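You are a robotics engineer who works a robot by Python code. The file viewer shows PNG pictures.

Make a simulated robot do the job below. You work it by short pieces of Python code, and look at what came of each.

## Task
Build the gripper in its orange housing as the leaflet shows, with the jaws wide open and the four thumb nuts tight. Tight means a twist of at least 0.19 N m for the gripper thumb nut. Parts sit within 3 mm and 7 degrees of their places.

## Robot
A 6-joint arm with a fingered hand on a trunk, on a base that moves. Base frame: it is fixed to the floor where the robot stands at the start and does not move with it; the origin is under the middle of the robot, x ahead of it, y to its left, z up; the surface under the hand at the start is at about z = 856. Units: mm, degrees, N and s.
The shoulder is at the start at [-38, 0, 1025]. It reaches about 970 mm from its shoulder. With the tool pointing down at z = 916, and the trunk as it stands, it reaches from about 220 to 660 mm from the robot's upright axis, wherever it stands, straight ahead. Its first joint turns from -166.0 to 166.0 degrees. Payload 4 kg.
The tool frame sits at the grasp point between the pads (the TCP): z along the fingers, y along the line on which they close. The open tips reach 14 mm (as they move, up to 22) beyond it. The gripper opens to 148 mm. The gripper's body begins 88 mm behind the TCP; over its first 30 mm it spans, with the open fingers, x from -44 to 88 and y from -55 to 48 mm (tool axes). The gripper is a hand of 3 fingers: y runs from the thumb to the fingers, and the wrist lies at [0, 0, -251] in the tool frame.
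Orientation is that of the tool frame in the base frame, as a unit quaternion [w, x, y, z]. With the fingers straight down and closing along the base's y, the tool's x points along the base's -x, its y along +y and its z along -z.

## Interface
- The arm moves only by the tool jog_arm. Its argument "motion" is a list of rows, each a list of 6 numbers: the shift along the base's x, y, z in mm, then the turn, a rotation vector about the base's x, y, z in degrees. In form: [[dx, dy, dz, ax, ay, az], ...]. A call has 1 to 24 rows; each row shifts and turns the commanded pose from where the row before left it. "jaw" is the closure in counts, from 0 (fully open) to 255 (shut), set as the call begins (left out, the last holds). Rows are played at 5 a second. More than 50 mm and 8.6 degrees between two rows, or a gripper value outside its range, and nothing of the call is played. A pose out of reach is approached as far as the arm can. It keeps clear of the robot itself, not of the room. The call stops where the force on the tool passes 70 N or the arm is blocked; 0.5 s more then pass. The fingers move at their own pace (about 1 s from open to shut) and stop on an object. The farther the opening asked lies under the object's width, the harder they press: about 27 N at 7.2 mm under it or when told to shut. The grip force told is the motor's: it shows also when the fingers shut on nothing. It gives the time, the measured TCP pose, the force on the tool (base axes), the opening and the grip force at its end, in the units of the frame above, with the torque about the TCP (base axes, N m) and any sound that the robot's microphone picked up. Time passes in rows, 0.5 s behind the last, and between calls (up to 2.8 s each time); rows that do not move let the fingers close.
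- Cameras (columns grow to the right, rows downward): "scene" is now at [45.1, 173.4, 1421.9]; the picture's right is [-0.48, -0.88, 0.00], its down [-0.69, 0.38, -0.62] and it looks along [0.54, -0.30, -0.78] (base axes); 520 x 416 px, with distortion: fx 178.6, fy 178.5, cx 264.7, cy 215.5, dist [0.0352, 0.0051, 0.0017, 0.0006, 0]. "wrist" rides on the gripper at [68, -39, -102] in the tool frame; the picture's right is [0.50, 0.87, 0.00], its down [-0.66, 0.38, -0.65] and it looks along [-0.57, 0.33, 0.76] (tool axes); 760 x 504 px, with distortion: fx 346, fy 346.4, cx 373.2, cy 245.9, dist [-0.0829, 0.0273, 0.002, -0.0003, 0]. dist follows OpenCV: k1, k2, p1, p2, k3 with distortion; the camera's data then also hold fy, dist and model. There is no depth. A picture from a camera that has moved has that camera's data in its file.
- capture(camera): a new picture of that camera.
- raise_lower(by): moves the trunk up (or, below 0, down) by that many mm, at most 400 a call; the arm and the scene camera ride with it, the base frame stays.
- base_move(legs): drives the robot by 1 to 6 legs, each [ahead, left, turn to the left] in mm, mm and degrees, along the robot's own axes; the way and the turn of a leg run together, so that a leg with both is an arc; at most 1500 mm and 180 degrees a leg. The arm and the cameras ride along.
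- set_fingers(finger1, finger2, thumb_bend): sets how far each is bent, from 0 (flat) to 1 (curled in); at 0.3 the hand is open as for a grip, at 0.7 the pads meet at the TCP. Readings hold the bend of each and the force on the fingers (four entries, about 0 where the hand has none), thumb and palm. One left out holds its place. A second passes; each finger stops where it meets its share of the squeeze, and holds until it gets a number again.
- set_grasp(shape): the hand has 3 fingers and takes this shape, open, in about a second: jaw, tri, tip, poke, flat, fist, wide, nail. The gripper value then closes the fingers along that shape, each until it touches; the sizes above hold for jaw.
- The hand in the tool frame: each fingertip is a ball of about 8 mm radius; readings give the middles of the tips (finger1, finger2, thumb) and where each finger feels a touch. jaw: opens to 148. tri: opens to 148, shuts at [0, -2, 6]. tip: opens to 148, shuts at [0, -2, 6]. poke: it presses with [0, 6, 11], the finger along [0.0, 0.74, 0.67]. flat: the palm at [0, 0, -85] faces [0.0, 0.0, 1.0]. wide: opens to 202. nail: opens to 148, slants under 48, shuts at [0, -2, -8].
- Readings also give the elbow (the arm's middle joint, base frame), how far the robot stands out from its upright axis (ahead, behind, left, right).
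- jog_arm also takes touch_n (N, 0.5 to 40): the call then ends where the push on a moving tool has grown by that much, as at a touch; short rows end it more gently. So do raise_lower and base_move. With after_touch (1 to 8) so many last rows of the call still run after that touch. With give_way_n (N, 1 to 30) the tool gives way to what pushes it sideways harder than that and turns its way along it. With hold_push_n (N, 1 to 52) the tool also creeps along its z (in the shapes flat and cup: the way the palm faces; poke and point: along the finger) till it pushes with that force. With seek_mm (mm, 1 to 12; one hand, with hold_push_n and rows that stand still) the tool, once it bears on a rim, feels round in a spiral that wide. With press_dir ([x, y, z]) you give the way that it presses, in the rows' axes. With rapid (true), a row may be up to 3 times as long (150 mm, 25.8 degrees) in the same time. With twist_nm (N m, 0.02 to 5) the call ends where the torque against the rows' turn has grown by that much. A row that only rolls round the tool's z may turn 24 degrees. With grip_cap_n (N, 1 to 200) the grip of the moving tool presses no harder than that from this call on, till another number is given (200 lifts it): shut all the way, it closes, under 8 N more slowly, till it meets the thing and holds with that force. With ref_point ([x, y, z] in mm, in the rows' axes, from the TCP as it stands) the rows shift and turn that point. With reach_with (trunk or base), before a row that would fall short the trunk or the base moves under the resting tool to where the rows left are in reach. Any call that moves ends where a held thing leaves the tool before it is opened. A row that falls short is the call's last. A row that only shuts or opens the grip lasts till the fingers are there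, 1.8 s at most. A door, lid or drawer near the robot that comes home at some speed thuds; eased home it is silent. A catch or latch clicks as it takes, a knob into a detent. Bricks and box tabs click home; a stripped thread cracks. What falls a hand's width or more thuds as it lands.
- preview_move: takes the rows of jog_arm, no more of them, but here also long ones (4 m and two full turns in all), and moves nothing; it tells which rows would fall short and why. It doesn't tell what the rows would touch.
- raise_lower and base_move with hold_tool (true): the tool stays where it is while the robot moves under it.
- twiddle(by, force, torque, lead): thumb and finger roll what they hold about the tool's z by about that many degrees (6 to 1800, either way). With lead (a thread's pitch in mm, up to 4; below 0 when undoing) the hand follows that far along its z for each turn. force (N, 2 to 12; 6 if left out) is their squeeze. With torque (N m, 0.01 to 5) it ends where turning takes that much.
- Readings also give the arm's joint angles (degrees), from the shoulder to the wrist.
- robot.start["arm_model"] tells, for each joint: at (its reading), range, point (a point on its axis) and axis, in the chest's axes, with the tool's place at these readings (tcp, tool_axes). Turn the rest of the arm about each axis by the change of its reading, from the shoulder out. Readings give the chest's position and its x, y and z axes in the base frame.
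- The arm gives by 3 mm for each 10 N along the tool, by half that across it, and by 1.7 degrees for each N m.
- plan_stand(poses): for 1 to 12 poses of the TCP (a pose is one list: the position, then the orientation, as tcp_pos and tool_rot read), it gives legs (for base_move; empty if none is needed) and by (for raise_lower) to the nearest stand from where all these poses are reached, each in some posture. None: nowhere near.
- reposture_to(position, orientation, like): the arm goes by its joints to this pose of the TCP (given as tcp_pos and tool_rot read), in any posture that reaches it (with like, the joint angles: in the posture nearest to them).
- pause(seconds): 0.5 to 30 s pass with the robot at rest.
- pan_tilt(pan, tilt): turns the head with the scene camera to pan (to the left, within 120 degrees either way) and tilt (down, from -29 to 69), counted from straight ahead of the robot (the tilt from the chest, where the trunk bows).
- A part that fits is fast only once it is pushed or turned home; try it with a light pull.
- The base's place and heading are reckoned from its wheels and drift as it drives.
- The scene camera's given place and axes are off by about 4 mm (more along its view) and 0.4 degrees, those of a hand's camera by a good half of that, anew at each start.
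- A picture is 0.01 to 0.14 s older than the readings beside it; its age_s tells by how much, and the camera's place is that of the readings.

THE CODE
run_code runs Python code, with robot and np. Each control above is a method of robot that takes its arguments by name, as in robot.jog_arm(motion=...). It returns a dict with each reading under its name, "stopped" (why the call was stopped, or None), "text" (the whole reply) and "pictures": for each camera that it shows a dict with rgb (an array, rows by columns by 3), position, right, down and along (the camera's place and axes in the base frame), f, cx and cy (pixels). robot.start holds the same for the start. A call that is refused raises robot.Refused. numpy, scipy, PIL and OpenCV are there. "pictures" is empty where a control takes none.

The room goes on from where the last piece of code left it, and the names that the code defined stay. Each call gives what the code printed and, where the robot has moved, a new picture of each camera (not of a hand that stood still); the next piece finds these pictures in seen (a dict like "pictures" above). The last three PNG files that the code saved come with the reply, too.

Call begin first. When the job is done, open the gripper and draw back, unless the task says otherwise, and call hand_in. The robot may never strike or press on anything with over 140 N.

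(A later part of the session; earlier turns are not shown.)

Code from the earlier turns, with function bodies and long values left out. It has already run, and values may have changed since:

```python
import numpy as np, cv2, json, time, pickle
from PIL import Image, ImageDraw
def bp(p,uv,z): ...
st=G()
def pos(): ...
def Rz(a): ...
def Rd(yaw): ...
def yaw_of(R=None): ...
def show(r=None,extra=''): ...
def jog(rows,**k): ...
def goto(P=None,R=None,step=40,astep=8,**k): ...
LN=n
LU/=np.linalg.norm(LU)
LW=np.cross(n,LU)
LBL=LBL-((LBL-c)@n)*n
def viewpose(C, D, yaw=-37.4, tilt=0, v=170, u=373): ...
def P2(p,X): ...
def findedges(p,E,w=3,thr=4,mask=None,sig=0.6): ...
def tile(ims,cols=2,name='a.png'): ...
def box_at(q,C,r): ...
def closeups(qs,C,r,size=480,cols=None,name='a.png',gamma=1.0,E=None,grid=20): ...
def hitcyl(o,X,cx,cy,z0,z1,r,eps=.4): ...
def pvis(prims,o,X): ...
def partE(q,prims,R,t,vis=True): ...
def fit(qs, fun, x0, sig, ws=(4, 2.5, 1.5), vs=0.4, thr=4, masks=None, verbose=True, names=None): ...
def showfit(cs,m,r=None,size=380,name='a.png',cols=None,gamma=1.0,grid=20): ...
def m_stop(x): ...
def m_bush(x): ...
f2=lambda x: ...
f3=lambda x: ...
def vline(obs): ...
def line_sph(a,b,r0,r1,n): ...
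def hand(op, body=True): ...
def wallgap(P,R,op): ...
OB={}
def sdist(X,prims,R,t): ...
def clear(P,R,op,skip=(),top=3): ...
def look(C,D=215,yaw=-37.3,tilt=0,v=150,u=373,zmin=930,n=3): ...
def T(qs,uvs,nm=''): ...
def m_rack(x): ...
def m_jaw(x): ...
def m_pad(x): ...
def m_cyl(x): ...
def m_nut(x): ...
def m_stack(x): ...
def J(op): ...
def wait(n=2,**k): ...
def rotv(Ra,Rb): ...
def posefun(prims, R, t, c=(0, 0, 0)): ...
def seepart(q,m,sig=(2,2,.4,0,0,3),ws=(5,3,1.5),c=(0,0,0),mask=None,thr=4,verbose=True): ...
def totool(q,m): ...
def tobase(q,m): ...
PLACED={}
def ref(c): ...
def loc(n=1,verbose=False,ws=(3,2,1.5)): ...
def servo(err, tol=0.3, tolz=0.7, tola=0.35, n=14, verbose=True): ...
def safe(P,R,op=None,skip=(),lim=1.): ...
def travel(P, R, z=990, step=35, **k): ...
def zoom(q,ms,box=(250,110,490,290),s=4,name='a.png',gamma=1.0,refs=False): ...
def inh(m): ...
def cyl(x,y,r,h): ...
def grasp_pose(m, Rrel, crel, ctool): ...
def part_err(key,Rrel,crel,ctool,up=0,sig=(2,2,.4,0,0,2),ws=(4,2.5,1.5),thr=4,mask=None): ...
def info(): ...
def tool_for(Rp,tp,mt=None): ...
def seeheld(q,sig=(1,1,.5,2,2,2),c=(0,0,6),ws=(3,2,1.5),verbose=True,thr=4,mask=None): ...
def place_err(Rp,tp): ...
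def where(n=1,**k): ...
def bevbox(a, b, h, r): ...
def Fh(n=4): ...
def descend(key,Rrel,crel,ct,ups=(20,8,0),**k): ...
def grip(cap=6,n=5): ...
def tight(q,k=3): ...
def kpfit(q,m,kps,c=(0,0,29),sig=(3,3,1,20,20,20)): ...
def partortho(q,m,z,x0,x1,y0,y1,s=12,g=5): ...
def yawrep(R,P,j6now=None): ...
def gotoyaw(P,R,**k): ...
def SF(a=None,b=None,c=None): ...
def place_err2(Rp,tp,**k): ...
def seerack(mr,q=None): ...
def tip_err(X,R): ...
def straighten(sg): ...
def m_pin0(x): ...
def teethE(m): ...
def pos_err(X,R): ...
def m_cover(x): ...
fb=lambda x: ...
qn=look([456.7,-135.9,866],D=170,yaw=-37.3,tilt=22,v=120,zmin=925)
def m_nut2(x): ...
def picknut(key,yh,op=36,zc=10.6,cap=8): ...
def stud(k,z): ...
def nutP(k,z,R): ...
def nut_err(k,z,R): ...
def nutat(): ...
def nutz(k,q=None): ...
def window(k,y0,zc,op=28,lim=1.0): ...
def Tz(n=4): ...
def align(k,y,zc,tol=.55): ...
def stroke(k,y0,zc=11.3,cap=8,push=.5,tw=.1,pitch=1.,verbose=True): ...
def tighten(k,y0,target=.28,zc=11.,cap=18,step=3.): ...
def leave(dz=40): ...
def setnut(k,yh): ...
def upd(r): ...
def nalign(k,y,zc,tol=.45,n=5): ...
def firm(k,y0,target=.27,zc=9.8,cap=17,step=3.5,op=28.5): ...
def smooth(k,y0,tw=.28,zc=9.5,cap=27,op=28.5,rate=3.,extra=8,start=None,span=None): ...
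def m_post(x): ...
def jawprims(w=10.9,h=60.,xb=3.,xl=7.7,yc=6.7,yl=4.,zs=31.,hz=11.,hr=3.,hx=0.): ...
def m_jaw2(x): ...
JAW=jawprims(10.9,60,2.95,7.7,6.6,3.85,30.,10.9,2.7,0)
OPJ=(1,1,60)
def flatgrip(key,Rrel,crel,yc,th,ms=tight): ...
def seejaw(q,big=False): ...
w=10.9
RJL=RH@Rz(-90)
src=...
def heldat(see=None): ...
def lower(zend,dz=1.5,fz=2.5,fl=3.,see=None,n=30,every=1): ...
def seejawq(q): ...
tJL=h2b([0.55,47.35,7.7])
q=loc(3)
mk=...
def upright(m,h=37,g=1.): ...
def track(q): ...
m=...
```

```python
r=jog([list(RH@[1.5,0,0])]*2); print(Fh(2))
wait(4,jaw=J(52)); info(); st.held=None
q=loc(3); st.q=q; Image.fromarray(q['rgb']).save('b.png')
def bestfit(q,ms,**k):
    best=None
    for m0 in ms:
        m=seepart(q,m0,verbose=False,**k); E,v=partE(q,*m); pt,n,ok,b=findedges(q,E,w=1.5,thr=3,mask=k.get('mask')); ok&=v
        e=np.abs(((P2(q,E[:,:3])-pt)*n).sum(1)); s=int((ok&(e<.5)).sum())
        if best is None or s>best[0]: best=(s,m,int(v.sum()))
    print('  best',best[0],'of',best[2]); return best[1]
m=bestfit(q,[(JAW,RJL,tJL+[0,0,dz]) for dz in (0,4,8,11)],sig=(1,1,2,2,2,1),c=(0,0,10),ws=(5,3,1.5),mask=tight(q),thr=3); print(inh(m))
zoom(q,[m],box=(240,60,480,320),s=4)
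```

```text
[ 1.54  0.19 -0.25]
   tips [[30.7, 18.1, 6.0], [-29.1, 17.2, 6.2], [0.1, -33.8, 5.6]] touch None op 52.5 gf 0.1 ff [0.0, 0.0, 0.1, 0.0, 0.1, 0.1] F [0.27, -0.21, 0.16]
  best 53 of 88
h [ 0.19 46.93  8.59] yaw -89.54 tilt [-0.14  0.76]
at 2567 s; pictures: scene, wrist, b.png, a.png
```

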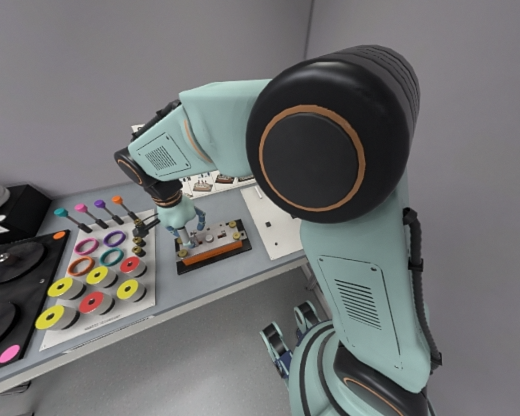

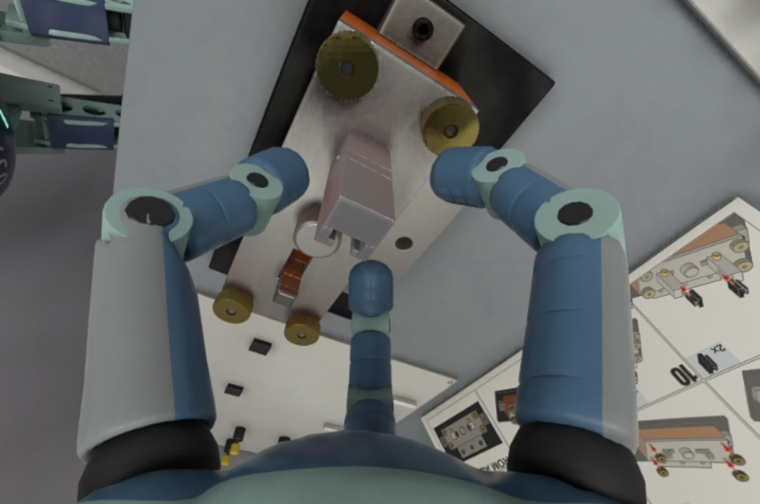

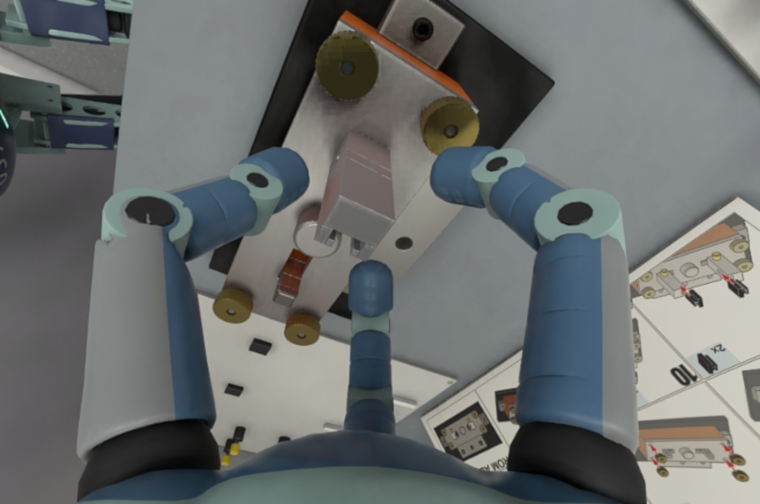

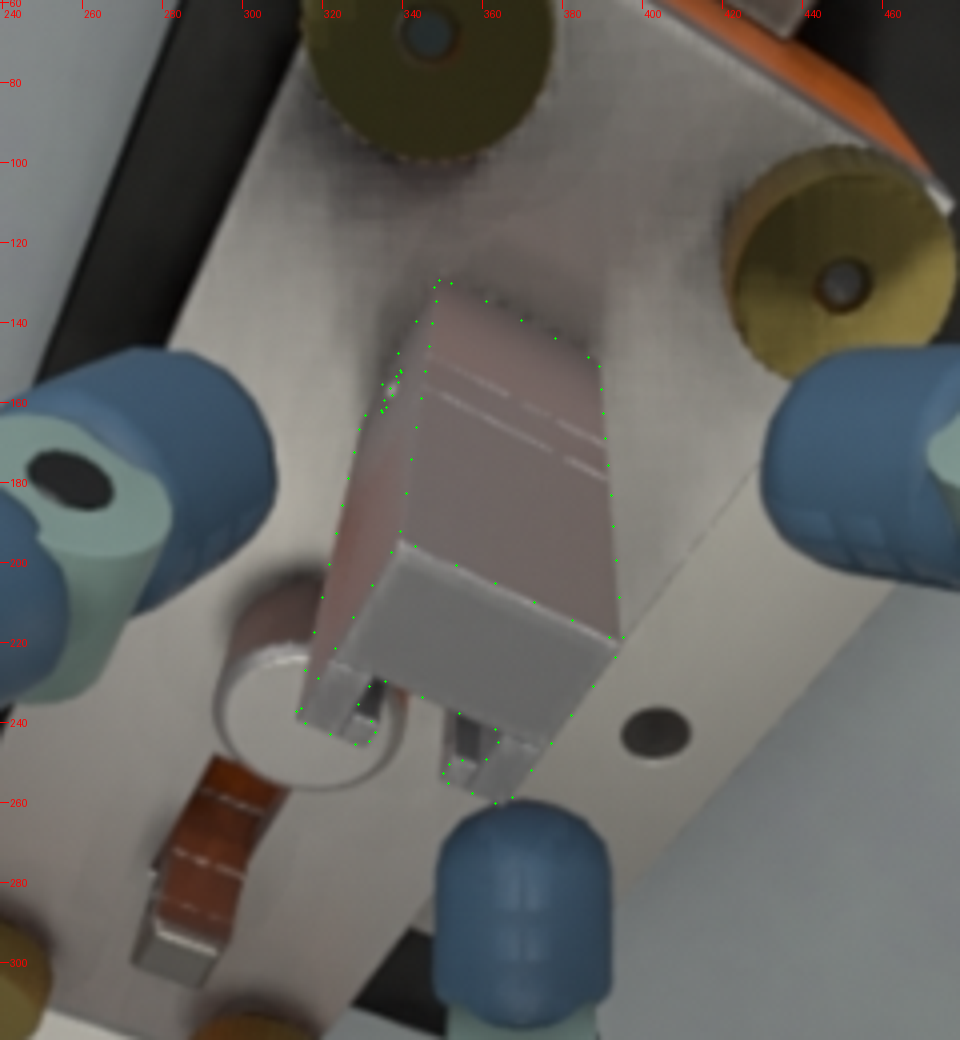

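```python
PLACED['jawL']=OB['jawL']=(JAW,RJL,h2b([.3,47.2,7.8]))
leave(45)
print(bp(qn,(401,249),857),bp(qn,(412,244),857))
RL=np.c_[LU,LW,LN]; print(np.linalg.det(RL))
c=(bp(qn,(412,244),857)-LBL)@RL; print(c)
OB['leaflet']=([('b',[-15,-5,-10],[c[0]+12,330,3])],RL,LBL)
for rel in (0,-180):
    P,R=grasp_pose(OB['jawA'],Rd(rel),(0,0,26),(0,-17,6)); print(rel,P,yawrep(R,P),clear(P,R,OPJ,skip=('jawA',),top=4),clear(P,R,OPJ,top=1))
    P,R=grasp_pose((None,RH@Rz(90),h2b([0,-47.5,7.7])),Rd(rel),(0,0,26),(0,-9,6)); print('  place',yawrep(R,P),clear(P,R,(1,1,40),skip=('rackR',),top=4),clear(P,R,52,skip=('rackR',),top=4))
```

```text
[ 642.26 -127.35  857.  ] [ 632.23 -115.62  857.  ]
1.0
[409.2    1.01  -0.82]
0 [ 585.88 -116.97  889.3 ] (-31.299999999999994, np.float64(-69.31933213792492)) [('leaflet', 18.0), ('sheet', 18.0), ('bar1', 20.0), ('bar2', 36.5)] [('jawA', 2.1)]
  place (82.66399999999999, np.float64(-154.51839856541417)) [('nNR', 11.6), ('studs', 17.2), ('cover', 18.0), ('nFR', 19.3)] [('nNR', 2.9), ('studs', 4.4), ('cover', 14.0), ('nFR', 18.8)]
-180 [ 568.22 -146.03  889.3 ] (-211.29999999999998, np.float64(107.7566050282814)) [('sheet', 18.0), ('bar1', 22.5), ('leaflet', 26.7), ('bar2', 33.0)] [('jawA', 2.1)]
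  place (-97.33600000000001, np.float64(24.522476908460476)) [('nFR', 11.6), ('studs', 17.2), ('cover', 18.0), ('nNR', 19.3)] [('nFR', 2.9), ('studs', 4.4), ('cover', 13.7), ('nNR', 18.8)]
at 2568 s; pictures: scene, wrist
```

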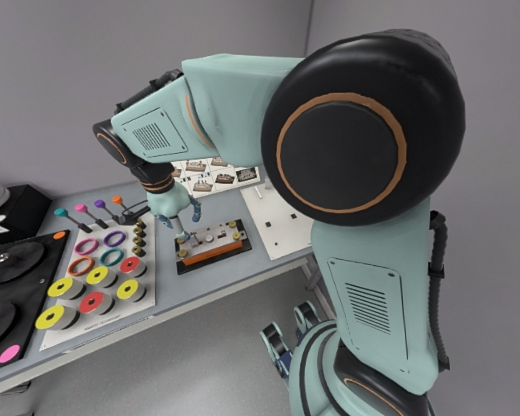

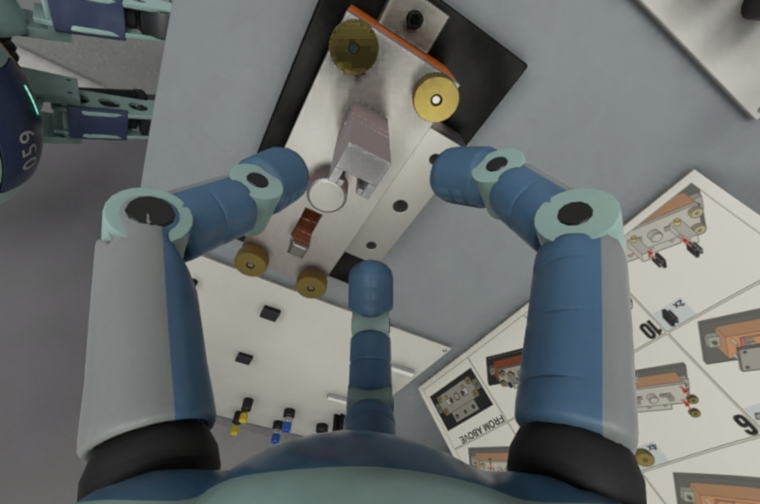

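```python
travel.__defaults__=(1020,35)
P,R=grasp_pose(OB['jawA'],Rd(0),(0,0,26),(0,-17.5,6))
wait(1,grip_cap_n=8); 
travel(P+[-30,0,100],R,z=1010); SF(.69,.69,.53); wait(3); info()
goto(P+[0,0,62],R,step=15); wait(1)
q=snap(2); m=seepart(q,OB['jawA'],sig=(2,2,.4,0,0,2),mask=tight(q),thr=3); print(m[2]-OB['jawA'][2]); OB['jawA']=m
descend('jawA',Rd(0),(0,0,26),(0,-17.5,6),ups=(45,32,20,8,0),sig=(2,2,.4,0,0,2),mask=tight,thr=3)
info(); mt=totool(st.q,st.m); print(mt[2],mt[1])
zoom(st.q,[st.m],box=(240,100,480,340),s=4)
```

```text
tips [[10.5, 5.5, 5.7], [-9.6, 5.3, 6.5], [0.2, -38.6, 5.7]] touch None op 30.6 gf 0.0 ff [0.0, 0.0, 0.1, 0.1, 0.0, 0.0] F [-0.03, 0.12, 0.05]
  fit  [ 0.61 -0.17  0.07  0.    0.    0.24] +- [0.15 0.06 0.32 0.   0.   0.27] n=54 in=39 med=0.21
[ 0.61 -0.17  0.07]
  servo [0.27] left [-0.18 -0.21 -0.43 -0.18 -0.07  0.03]
   tips [[9.3, 4.7, 5.8], [-8.3, 5.1, 5.9], [0.2, -38.6, 5.7]] touch None op 29.8 gf 0.1 ff [0.0, 0.0, 0.0, 0.1, 0.1, 0.0] F [-1.0, -0.6, 0.7]
[ -0.05 -17.83  32.39] [[-1.  0.  0.]
 [ 0.  1.  0.]
 [-0.  0. -1.]]
at 2582 s; pictures: scene, wrist, a.png
```

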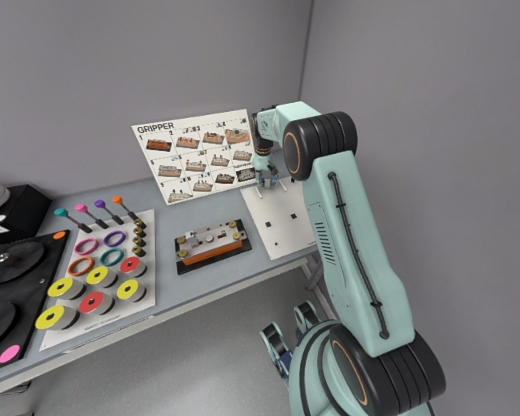

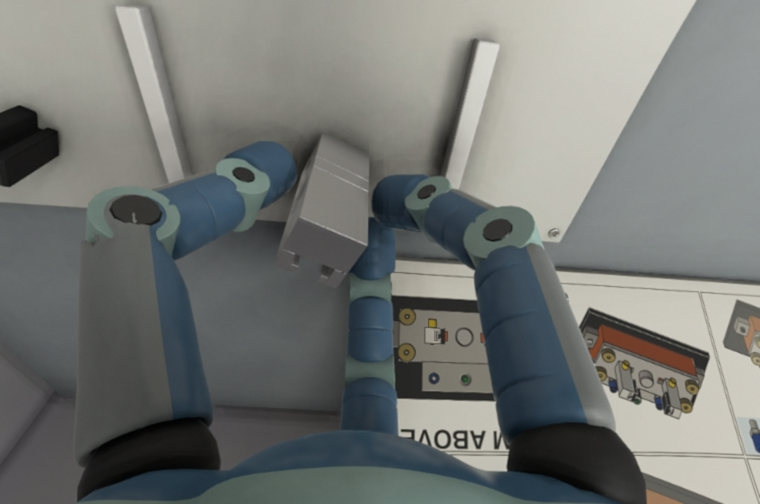

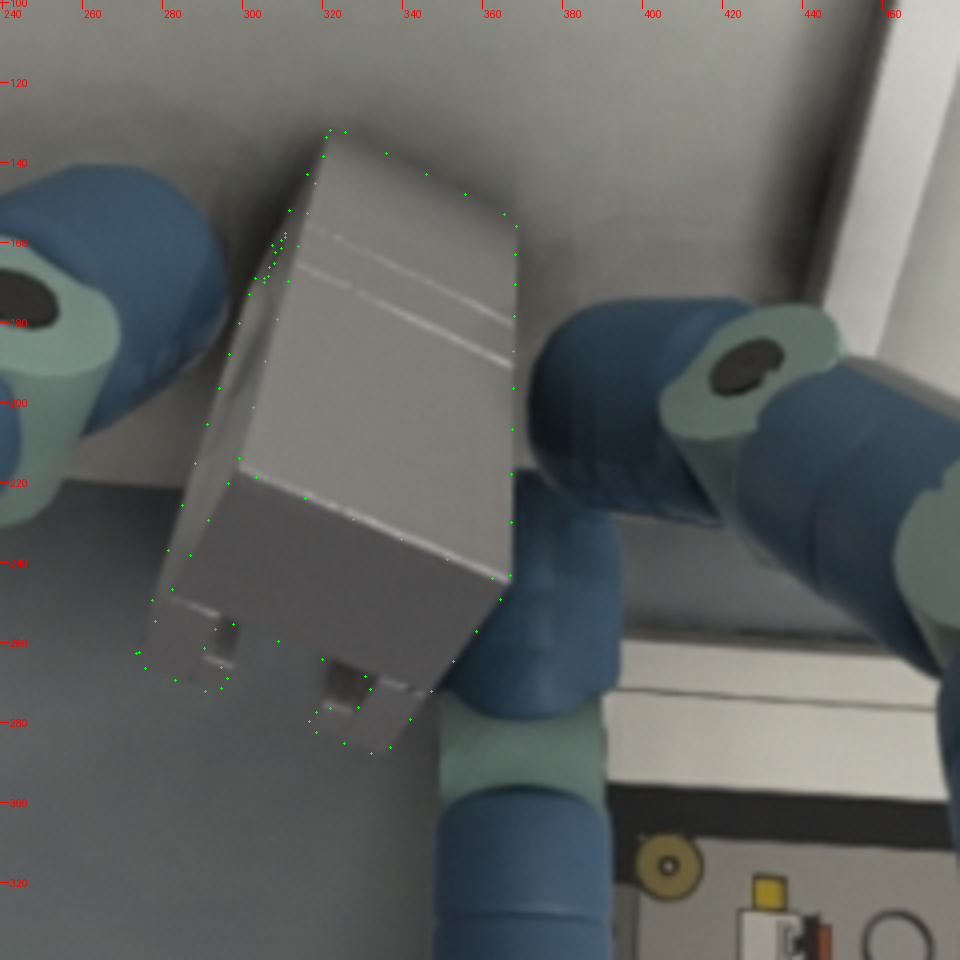

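```python
servo(part_err('jawA',Rd(0),(0,0,26),(0,-14.2,6),sig=(1,1,.4,0,0,2),mask=tight,thr=3),tol=.45,tolz=.7,tola=.6,n=8)
print(totool(st.q,st.m)[2]); m=st.m
SF(c=.56); info(); SF(.705,.705,.6); wait(2); info()
q=snap(2); st.held=totool(q,m)
def seejaw(q,big=False,c=26):
    return seeheld(q,sig=(2,2,1,4,4,4) if big else (1,1,.4,2,2,2),c=(0,0,c),ws=(9,5,2,1.5) if big else (3,2,1.5),mask=tight(q),thr=3)
m=seejaw(q,True); print(st.held[2],st.held[1]); zoom(q,[m],box=(240,100,480,340),s=4,name='b.png')
assert st.r['finger forces'][4]>2
OB.pop('jawA'); jog([[0,0,1.5]]*2); SF(.712,.712,.62); wait(2); info()
q=snap(2); m=seejaw(q,True); m=seejaw(q); print(st.held[2],st.held[1]); zoom(q,[m],box=(240,100,480,340),s=4)
```

```text
servo [3.58, 0.24] left [-0.15  0.19  0.66 -0.22 -0.06  0.07]
[  0.12 -14.19  31.3 ]
   tips [[9.3, 4.7, 5.8], [-8.3, 5.1, 5.9], [-0.7, -34.0, 5.9]] touch None op 25.0 gf 0.0 ff [0.1, 0.0, 0.0, 0.0, 0.1, 0.0] F [0.07, 0.03, -0.03]
   tips [[7.1, 4.8, 6.3], [-6.2, 4.8, 6.1], [0.3, -28.6, 6.6]] touch [[6.3, 0.0, 6.1], [-5.7, -0.1, 6.1], [-0.6, -23.1, 7.0]] op 19.1 gf 7.7 ff [4.3, 3.9, 0.0, 0.1, 7.3, 0.1] F [0.04, -0.17, 0.39]
  fit  [ 1.08  0.93  0.45 -0.21 -0.95  0.15] +- [0.2  0.07 0.34 0.09 0.17 0.19] n=48 in=38 med=0.21
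[ -0.77 -12.43  31.05] [[-1.    0.    0.02]
 [ 0.    1.   -0.  ]
 [-0.02 -0.   -1.  ]]
   tips [[7.7, 5.9, 6.4], [-6.2, 4.8, 6.1], [-0.2, -27.9, 7.5]] touch [[5.7, 1.5, 6.4], [-5.1, 0.9, 5.5], [0.6, -22.0, 6.9]] op 20.1 gf 7.3 ff [1.9, 5.5, 0.1, 0.1, 6.9, 0.1] F [0.06, 0.15, -0.64]
  fit  [-0.25  1.04 -0.75 -0.05 -3.42 -0.31] +- [0.17 0.06 0.31 0.1  0.15 0.19] n=44 in=36 med=0.16
  fit  [ 0.01  0.01  0.    0.03 -0.03  0.  ] +- [0.14 0.05 0.25 0.09 0.13 0.19] n=47 in=39 med=0.17
[ -1.35 -10.86  31.72] [[-1.   -0.    0.07]
 [-0.    1.   -0.04]
 [-0.07 -0.04 -1.  ]]
at 2587 s; pictures: scene, wrist, b.png, a.png
```

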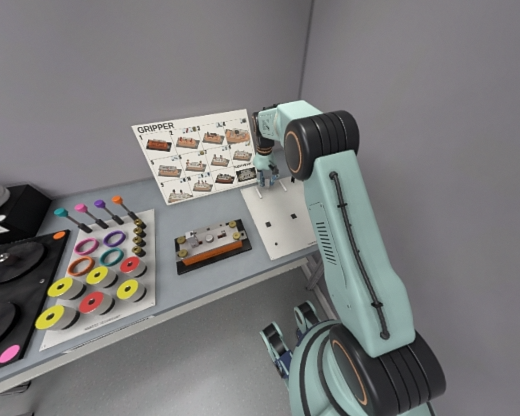

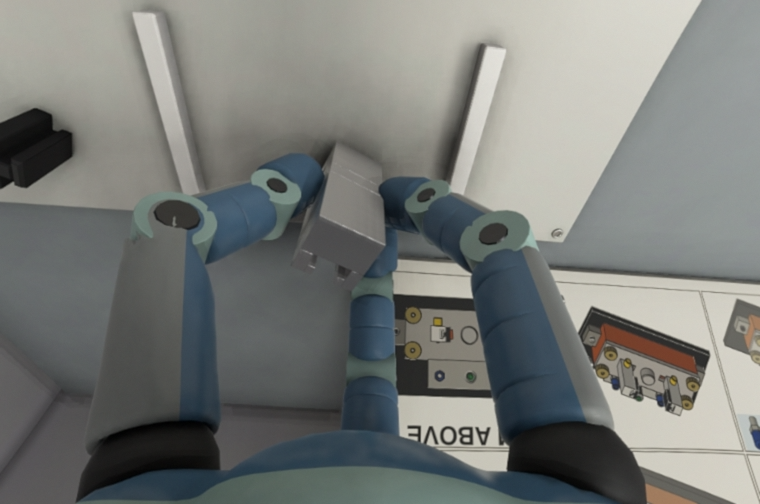

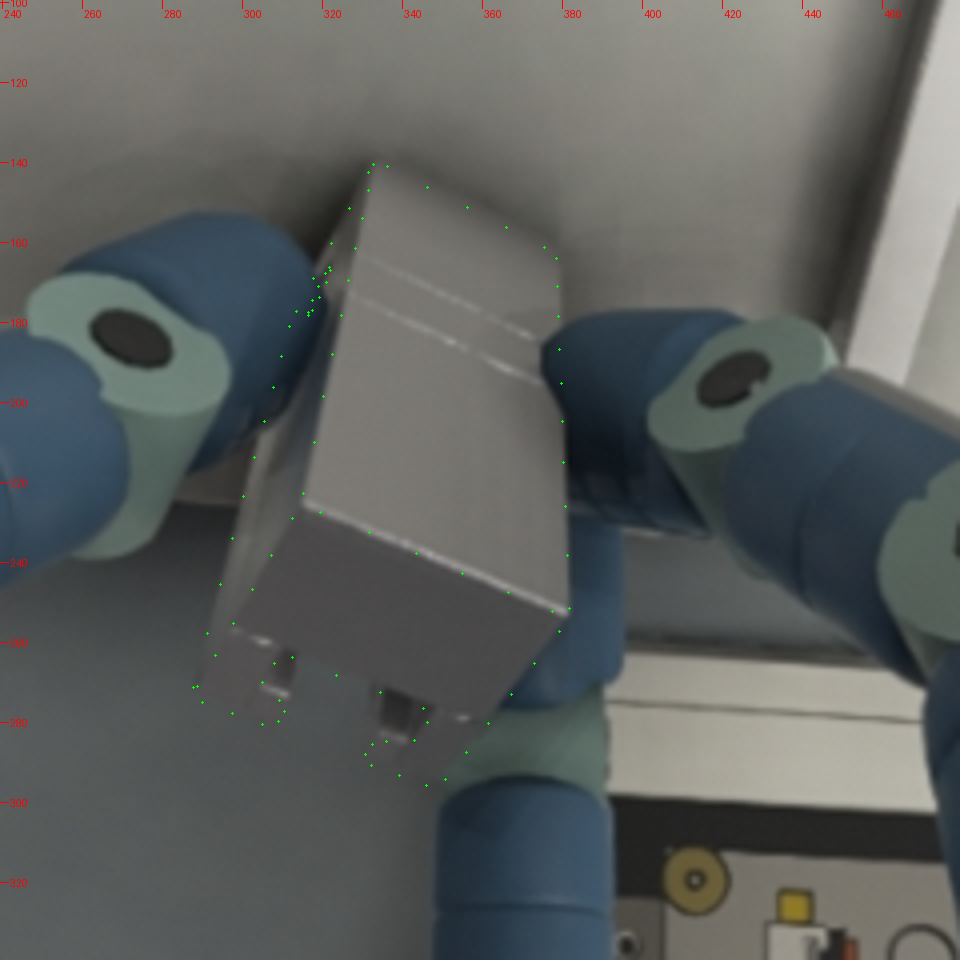

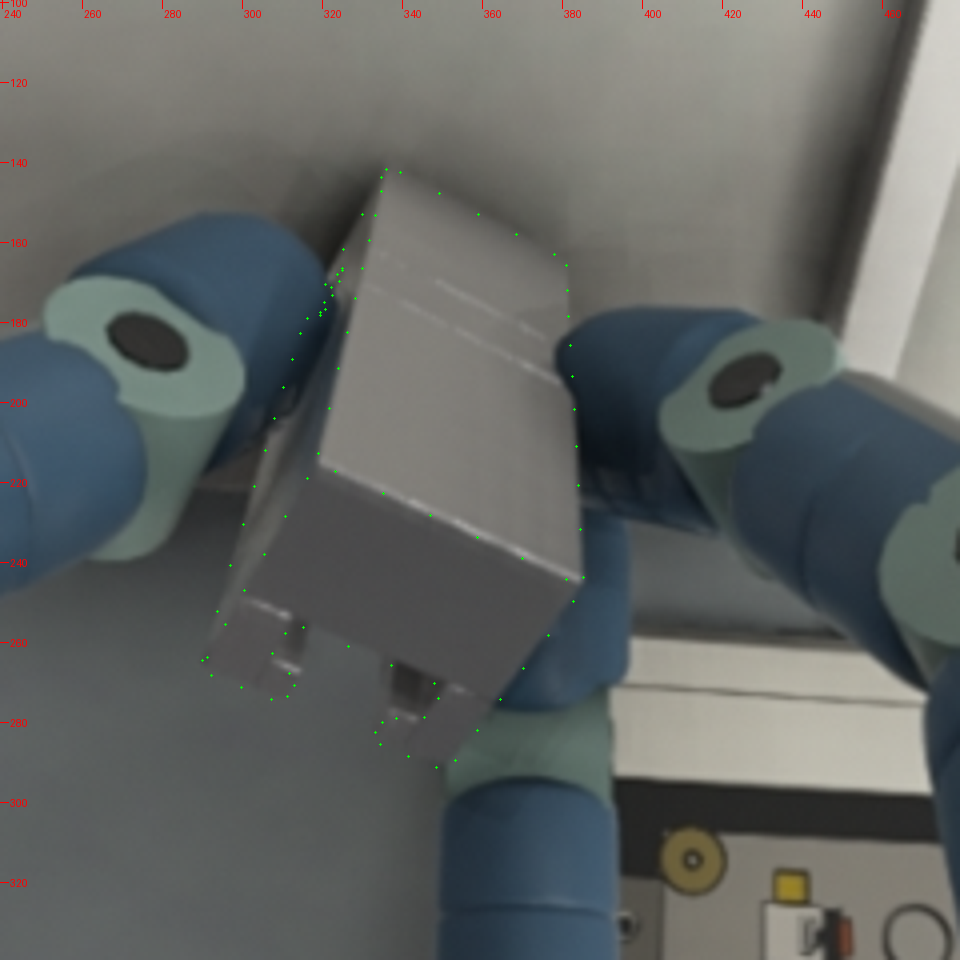

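```python
wait(1,grip_cap_n=12); SF(.72,.72,.65); wait(2); info()
for i in range(3):
    q=snap(2); m=seejaw(q,True); print(st.held[2],st.held[1][:,2],st.r['finger forces'],st.r['opening']); wait(8)
zoom(q,[m],box=(240,100,480,340),s=4)
```

```text
tips [[6.8, 8.4, 7.8], [-7.1, 8.8, 6.2], [-0.2, -24.9, 8.0]] touch [[7.3, 2.7, 8.1], [-7.1, 3.5, 8.0], [-0.1, -19.4, 8.8]] op 18.4 gf 11.4 ff [6.5, 4.7, 0.1, 0.0, 10.6, 0.0] F [0.1, 0.12, -0.54]
  fit  [ 0.29  1.36  0.57  2.88 -0.39 -1.79] +- [0.43 0.08 0.64 0.15 0.33 0.74] n=24 in=14 med=0.46
[-0.39 -8.39 31.12] [ 0.05 -0.08 -1.  ] [6.5, 4.7, 0.1, 0.0, 10.6, 0.0] 18.4
  fit  [-0.19  0.13  0.    0.16  0.2  -0.63] +- [0.23 0.06 0.36 0.11 0.17 0.32] n=30 in=18 med=0.21
[-0.08 -8.38 31.13] [ 0.05 -0.08 -1.  ] [6.7, 4.7, 0.0, 0.0, 10.6, 0.1] 18.4
  fit  [-0.64  0.92  1.7  -2.3   0.34 -2.05] +- [0.25 0.05 0.39 0.11 0.18 0.36] n=31 in=23 med=0.26
[ 0.48 -8.94 29.47] [ 0.07 -0.04 -1.  ] [6.6, 4.7, 0.0, 0.0, 10.6, 0.0] 18.4
at 2594 s; pictures: scene, wrist, a.png
```

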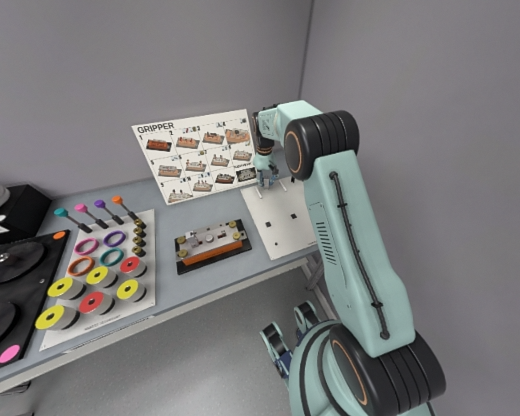

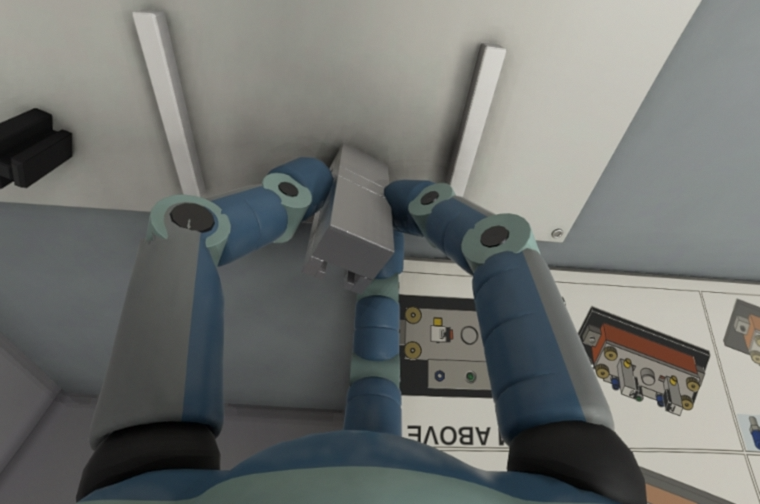

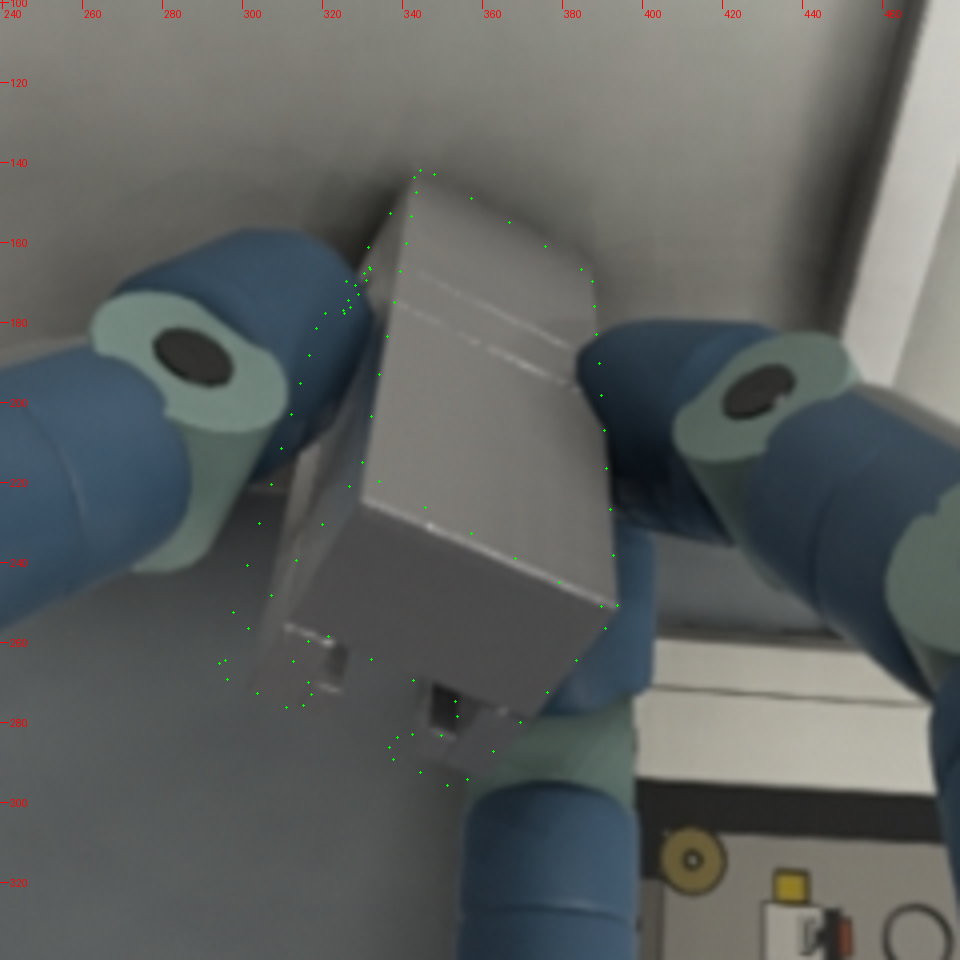

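```python
mk=kpfit(q,m,[((-w,-w,0),(343,142.5)),((-w,w,0),(387,166)),((-w,-w,60),(330,224.5)),((-w,w,60),(394,251.5)),((w,-w,60),(301,273))],c=(0,0,26))
st.held=totool(q,mk); m=seejaw(q); print(st.held[2],st.held[1][:,2])
r=jog([[-2,0,8]]*12); info()
RJR=RH@Rz(90); tJR=h2b([0.5,-47.5,7.7])
P,R=tool_for(RJR,tJR+[0,0,36]); print(b2h(P),yaw_of(R),R[:,2],clear(P,R,(1,1,36)),yawrep(R,P))
goto([500,-60,1015],None,step=20)
travel(P,R,z=1015,step=20); info()
q=loc(3,verbose=True); m=seejaw(q); print(inh(m),st.held[2]); 
mp=seepart(q,m_post([.5,-47.5,27.4]),sig=(1,1,.2,0,0,1),mask=tight(q),ws=(3,2,1.5)); print(inh(mp))
zoom(q,[m,mp],box=(240,60,480,320),s=4)
```

```text
kp [ 2.26  0.42 -2.59 -0.85  1.94  5.23] err 1.5
  fit  [ 0.23 -0.07 -0.27  0.13  0.34 -0.22] +- [0.16 0.05 0.28 0.09 0.13 0.21] n=44 in=36 med=0.12
[-0.68 -8.04 32.39] [ 0.04 -0.01 -1.  ]
   tips [[6.8, 8.4, 7.8], [-7.1, 8.8, 6.2], [-0.2, -24.9, 8.0]] touch [[7.4, 3.3, 7.8], [-7.2, 3.8, 7.1], [-0.3, -19.6, 9.5]] op 18.4 gf 11.2 ff [6.6, 4.7, 0.1, 0.0, 10.6, 0.1] F [-0.5, 0.0, -0.6]
[ -7.99 -46.92  75.97] 82.2234252067074 [ 0.01 -0.04 -1.  ] [('rackR', 35.0), ('nNR', 43.5), ('nFR', 45.9)] (82.2234252067074, np.float64(-154.06663444467807))
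   tips [[6.8, 8.4, 7.8], [-7.1, 8.8, 6.2], [-0.2, -24.9, 8.0]] touch [[7.6, 2.6, 8.3], [-6.9, 4.7, 5.9], [0.3, -18.8, 8.3]] op 18.4 gf 10.3 ff [6.5, 4.7, 0.1, 0.1, 10.6, 0.2] F [-0.02, 0.22, -0.5]
  loc n=144 in=102 med=0.17 d [ 0.06 -0.01  0.05  0.03  0.32  0.18] P_h [ -9.08 -48.71  76.36] yaw_h 89.69 z [0.0093, -0.0405, -0.9991]
  fit  [-0.09  0.26 -1.1  -0.7  -0.55  0.31] +- [0.07 0.12 0.18 0.13 0.11 0.19] n=64 in=50 med=0.23
h [ -0.4  -49.37  43.  ] yaw 90.44 tilt [-0.68  0.74] [-0.68 -8.19 33.49]
  fit  [ 0.29 -0.53 -0.    0.    0.   -0.28] +- [0.24 0.73 0.2  0.   0.   0.87] n=10 in=4 med=0.68
h [  0.85 -47.99  -0.  ] yaw -0.28 tilt [0. 0.]
at 2603 s; pictures: scene, wrist, a.png
```

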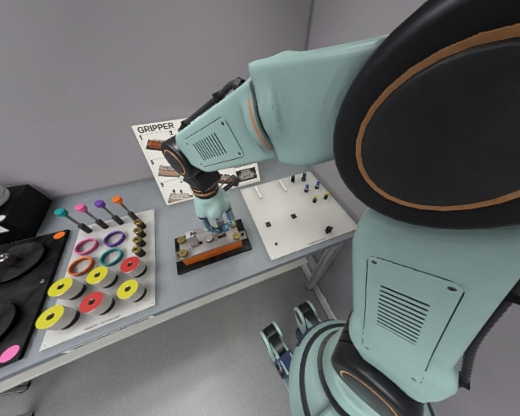

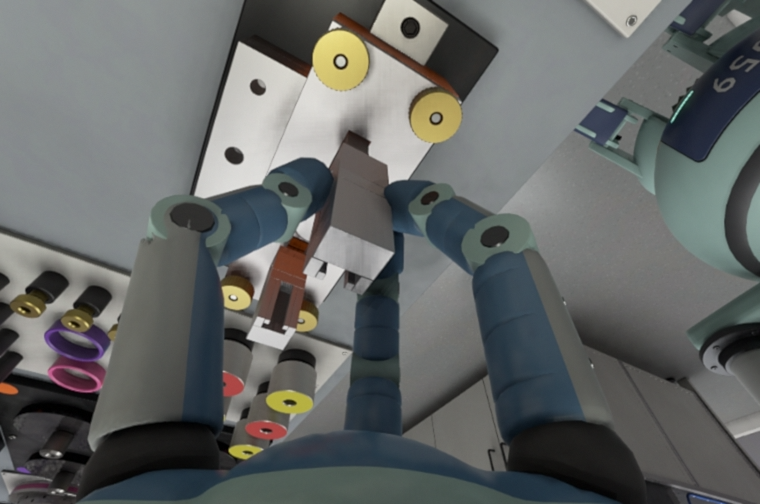

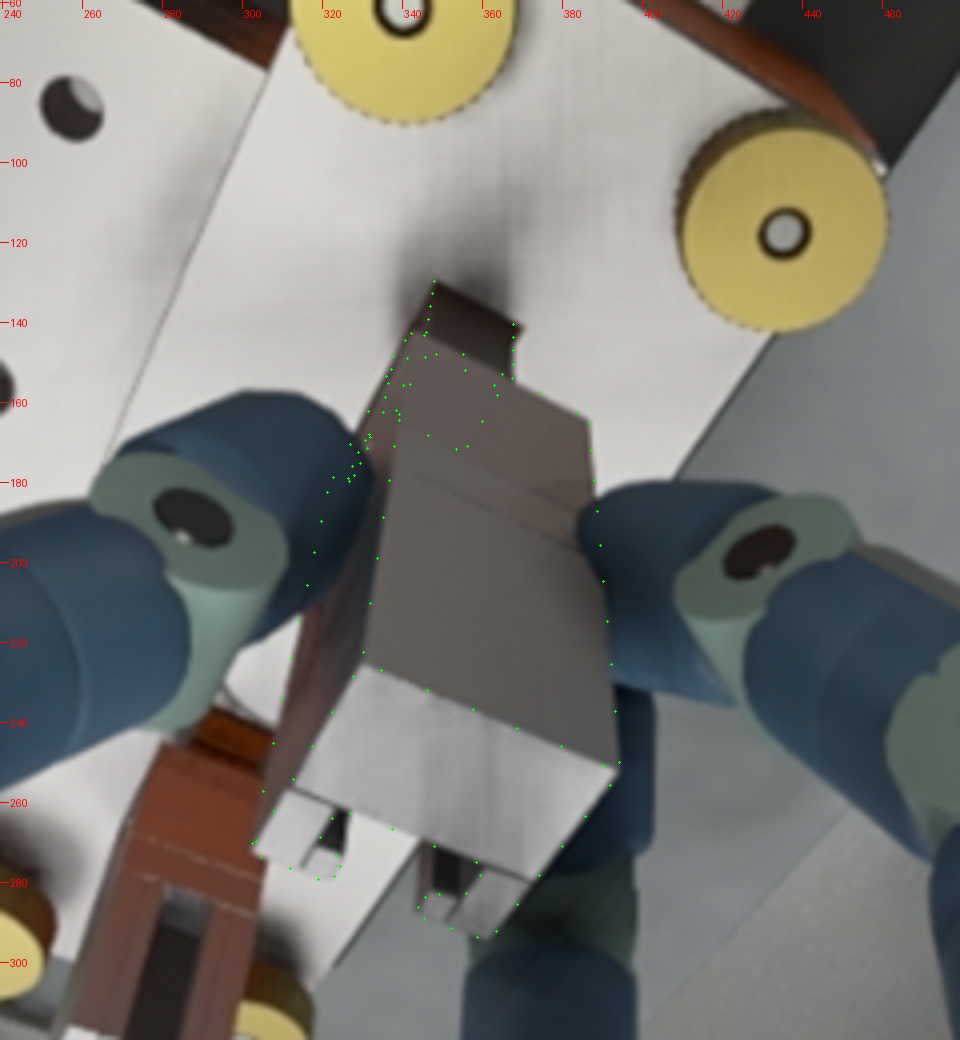

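```python
def seejawq(q):
    return seeheld(q,sig=(.7,.7,.3,1.5,1.5,1.5),c=(0,0,26),ws=(4,2,1.5),mask=tight(q),thr=3,verbose=False)
tJR=h2b([0.55,-47.4,7.7])
servo(place_err(RJR,tJR+[0,0,23.5]),tol=.28,tolz=.8,tola=.4)
m=heldat(seejawq); print(inh(m))
ok=lower(9.0,dz=1.8,see=seejawq,fz=2,fl=2); info(); zoom(st.q,[st.m],box=(240,60,480,320),s=4)
```

```text
servo [2.1, 0.49, 0.69, 0.74, 0.71, 0.07] left [-0.07 -0.02  0.16 -0.04  0.11  0.1 ]
h [  0.55 -47.33  30.81] yaw 90.06 tilt [-0.06  0.11]
   0 [ 0.09 -0.06 -0.09] h [  0.55 -47.33  29.65] yaw 90.14 tilt [-0.14  0.18] 
   1 [-0.24 -0.14 -0.66] h [  0.53 -47.41  27.85] yaw 90.17 tilt [-0.09  0.25] 
   2 [-0.02  0.54 -0.34] h [  0.52 -47.31  26.34] yaw 90.13 tilt [-0.08  0.2 ] 
   3 [ 0.37  0.11 -0.25] h [  0.55 -47.27  23.51] yaw 90.10 tilt [-0.12  0.17] 
   4 [-0.03  0.01 -0.41] h [  0.62 -47.24  21.59] yaw 90.08 tilt [-0.16  0.15] 
   5 [ 0.1   0.27 -0.4 ] h [  0.56 -47.11  20.54] yaw 90.10 tilt [-0.12  0.13] 
   6 [ 0.18  0.24 -0.16] h [  0.55 -47.08  18.33] yaw 90.10 tilt [-0.11  0.21] 
   7 [ 0.1  -0.31 -0.15] h [  0.57 -46.93  16.71] yaw 90.07 tilt [0.06 0.22] 
   8 [-0.32 -0.25 -0.36] h [  0.37 -47.43  14.6 ] yaw 90.11 tilt [-0.14  0.23] 
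   9 [-0.04 -0.41 -0.99] h [ -0.18 -47.41  12.52] yaw 90.09 tilt [-0.23  0.16] 
   10 [-0.16  0.68 -0.03] h [ -0.52 -47.66  10.99] yaw 90.26 tilt [-0.28 -0.6 ] 
   11 [-0.07  0.12  0.32] h [ -0.56 -47.67   9.3 ] yaw 90.35 tilt [-0.17 -0.07] 
   tips [[6.8, 8.4, 7.8], [-7.5, 9.4, 7.2], [-0.2, -24.9, 8.0]] touch [[7.5, 3.2, 8.1], [-7.1, 4.5, 7.0], [0.3, -19.3, 7.7]] op 18.4 gf 10.8 ff [6.5, 4.7, 0.0, 0.1, 10.6, 0.1] F [-0.18, 0.06, 0.06]
at 2619 s; pictures: scene, wrist, a.png
```

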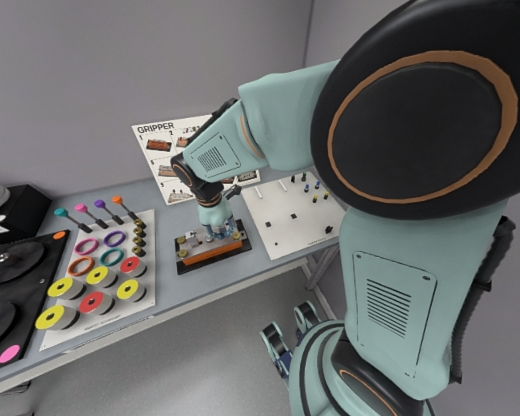

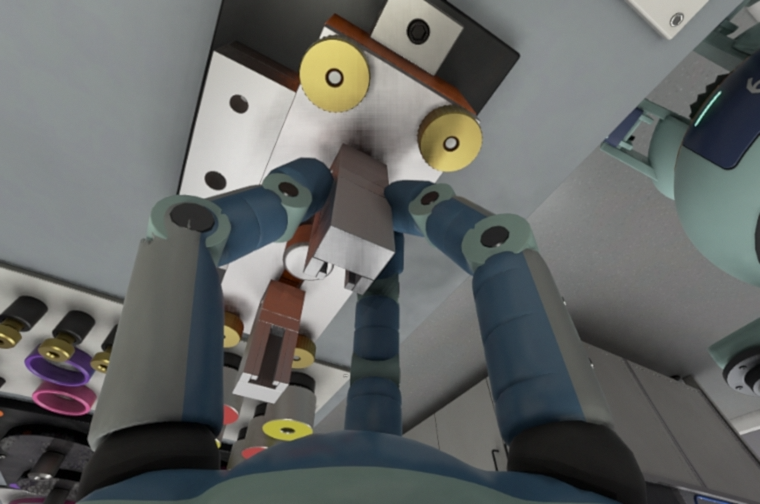

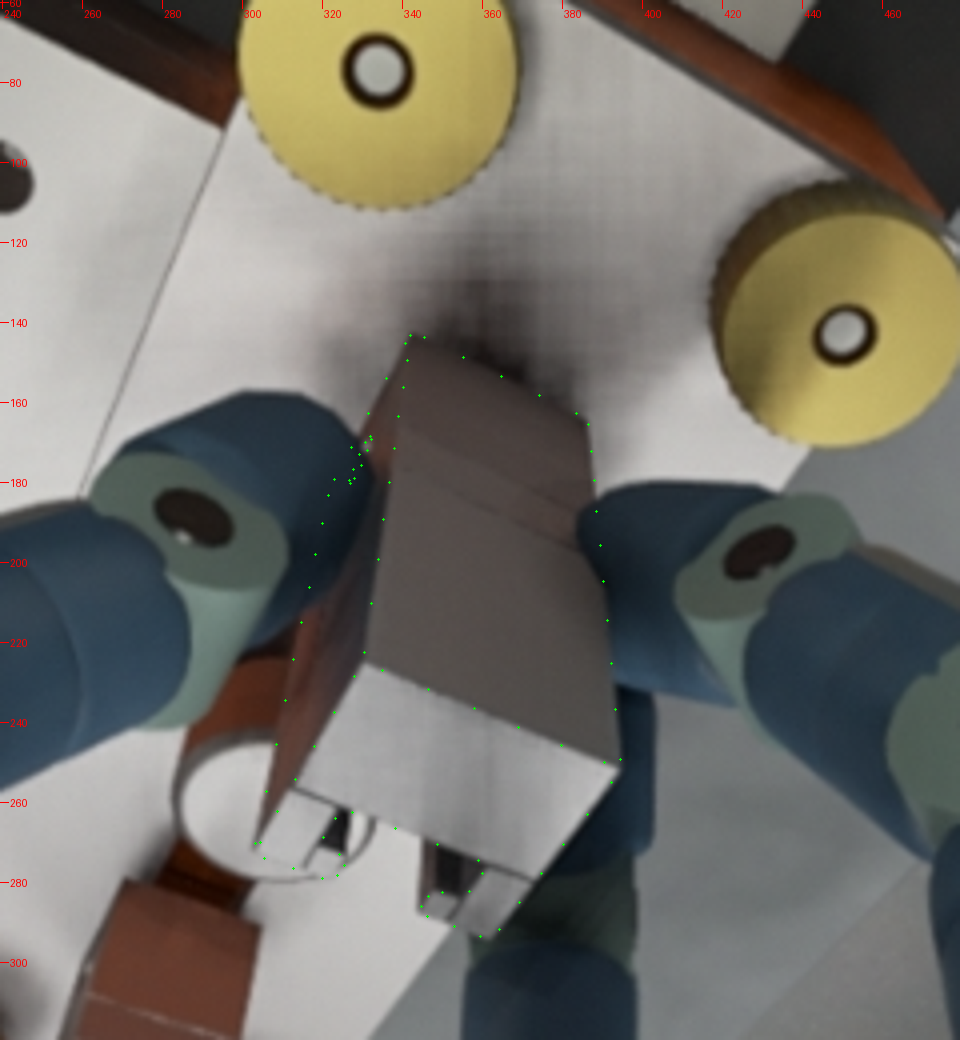

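```python
ok=lower(6.5,dz=.9,see=seejawq,fz=1.5,fl=2)
wait(4,jaw=J(46)); info(); st.held=None
PLACED['jawR']=OB['jawR']=(JAW,RJR,h2b([0,-47.5,7.8]))
r=goto(pos()+[0,0,70],None,step=12); show()
p=pos(); goto([p[0],p[1],1030]); wait(4,jaw=0)
QF=[]
for C,tl,D in ((h2b([-10,0,25]),25,215),(h2b([-10,47.5,25]),25,200),(h2b([-10,-47.5,25]),25,200)):
    P,R=viewpose(C,D,-37.3,tl,150); print(b2h(P),clear(P,R,148))
    assert clear(P,R,148)[0][1]>8
    gotoyaw(P+[0,0,40],R); goto(P,R); wait(1); QF.append(loc(3,verbose=True)); goto(P+[0,0,40],R)
for k in ('jawL','jawR'):
    f=posefun(*PLACED[k],c=(0,0,10)); x,cs=fit(QF,f,np.zeros(6),(1,1,1,2,2,2),ws=(3,2,1.5),vs=.1,thr=3,masks=[tight(q) for q in QF]); m=f(x); print(k,inh(m)); PLACED[k]=OB[k]=m
Image.fromarray(QF[0]['rgb']).save('b.png')
tile([closeups([QF[1]],h2b([-10,47.5,20]),22,size=600,name=None) if False else zoom(QF[i+1],[],box=(320,100,420,200),s=7,name=None) for i in (0,1)],2)
```

```text
0 [-0.05 -0.13 -0.39] h [  0.12 -48.03   8.87] yaw 92.47 tilt [-0.61  0.46] 
   1 [ 2.47 -0.83  1.7 ] h [ -0.5  -47.87   8.24] yaw 93.48 tilt [0.45 1.15] 
   tips [[27.0, 16.0, 5.7], [-26.5, 16.1, 5.5], [-0.3, -31.1, 5.9]] touch None op 46.1 gf 0.1 ff [0.0, 0.0, 0.1, 0.1, 0.0, 0.1] F [0.49, -0.25, 0.45]
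 t=2626 P [387.0, 140.6, 1014.5] yaw 81.7 z [0.004, -0.026, -1.0] F [0.1, -1.2, 0.2] T [-0.02, -0.02, -0.02] op 46.1 gf 0.0 ff [0.1, 0.1, 0.0, 0.1, 0.0, 0.0]  
[-59.67   0.08 103.63] [('jawL', 66.7), ('jawR', 67.0), ('nNR', 74.4)]
  loc n=217 in=159 med=0.26 d [-0.    0.01  0.02  0.5  -0.02 -0.65] P_h [-60.66  -0.68 104.38] yaw_h -29.69 z [0.4191, -0.0476, -0.9067]
[-48.14  47.57  94.04] [('jawL', 50.2), ('jawR', 65.1), ('nNL', 65.6)]
  loc n=209 in=150 med=0.26 d [-0.01  0.08  0.05 -0.38  0.52  0.34] P_h [-47.09  46.24  94.07] yaw_h -30.20 z [0.4203, -0.0507, -0.906]
[-48.14 -47.43  94.04] [('jawR', 50.3), ('jawL', 65.4), ('nNR', 65.5)]
  loc n=196 in=135 med=0.27 d [ 0.04  0.04 -0.02  0.    0.16  0.34] P_h [-49.24 -47.01  94.25] yaw_h -29.82 z [0.4154, -0.0549, -0.908]
  fit  [-0.05 -0.21  0.11 -0.07 -0.51  0.41] +- [0.18 0.08 0.13 0.07 0.14 0.2 ] n=237 in=195 med=0.22
jawL h [ 0.37 46.99  7.91] yaw -89.59 tilt [-0.51  0.  ]
  fit  [ 0.11 -0.02  0.05 -0.11 -0.32  1.2 ] +- [0.15 0.09 0.13 0.08 0.13 0.18] n=247 in=227 med=0.17
jawR h [  0.17 -47.51   7.85] yaw 91.20 tilt [-0.33  0.07]
at 2639 s; pictures: scene, wrist, b.png, a.png
```

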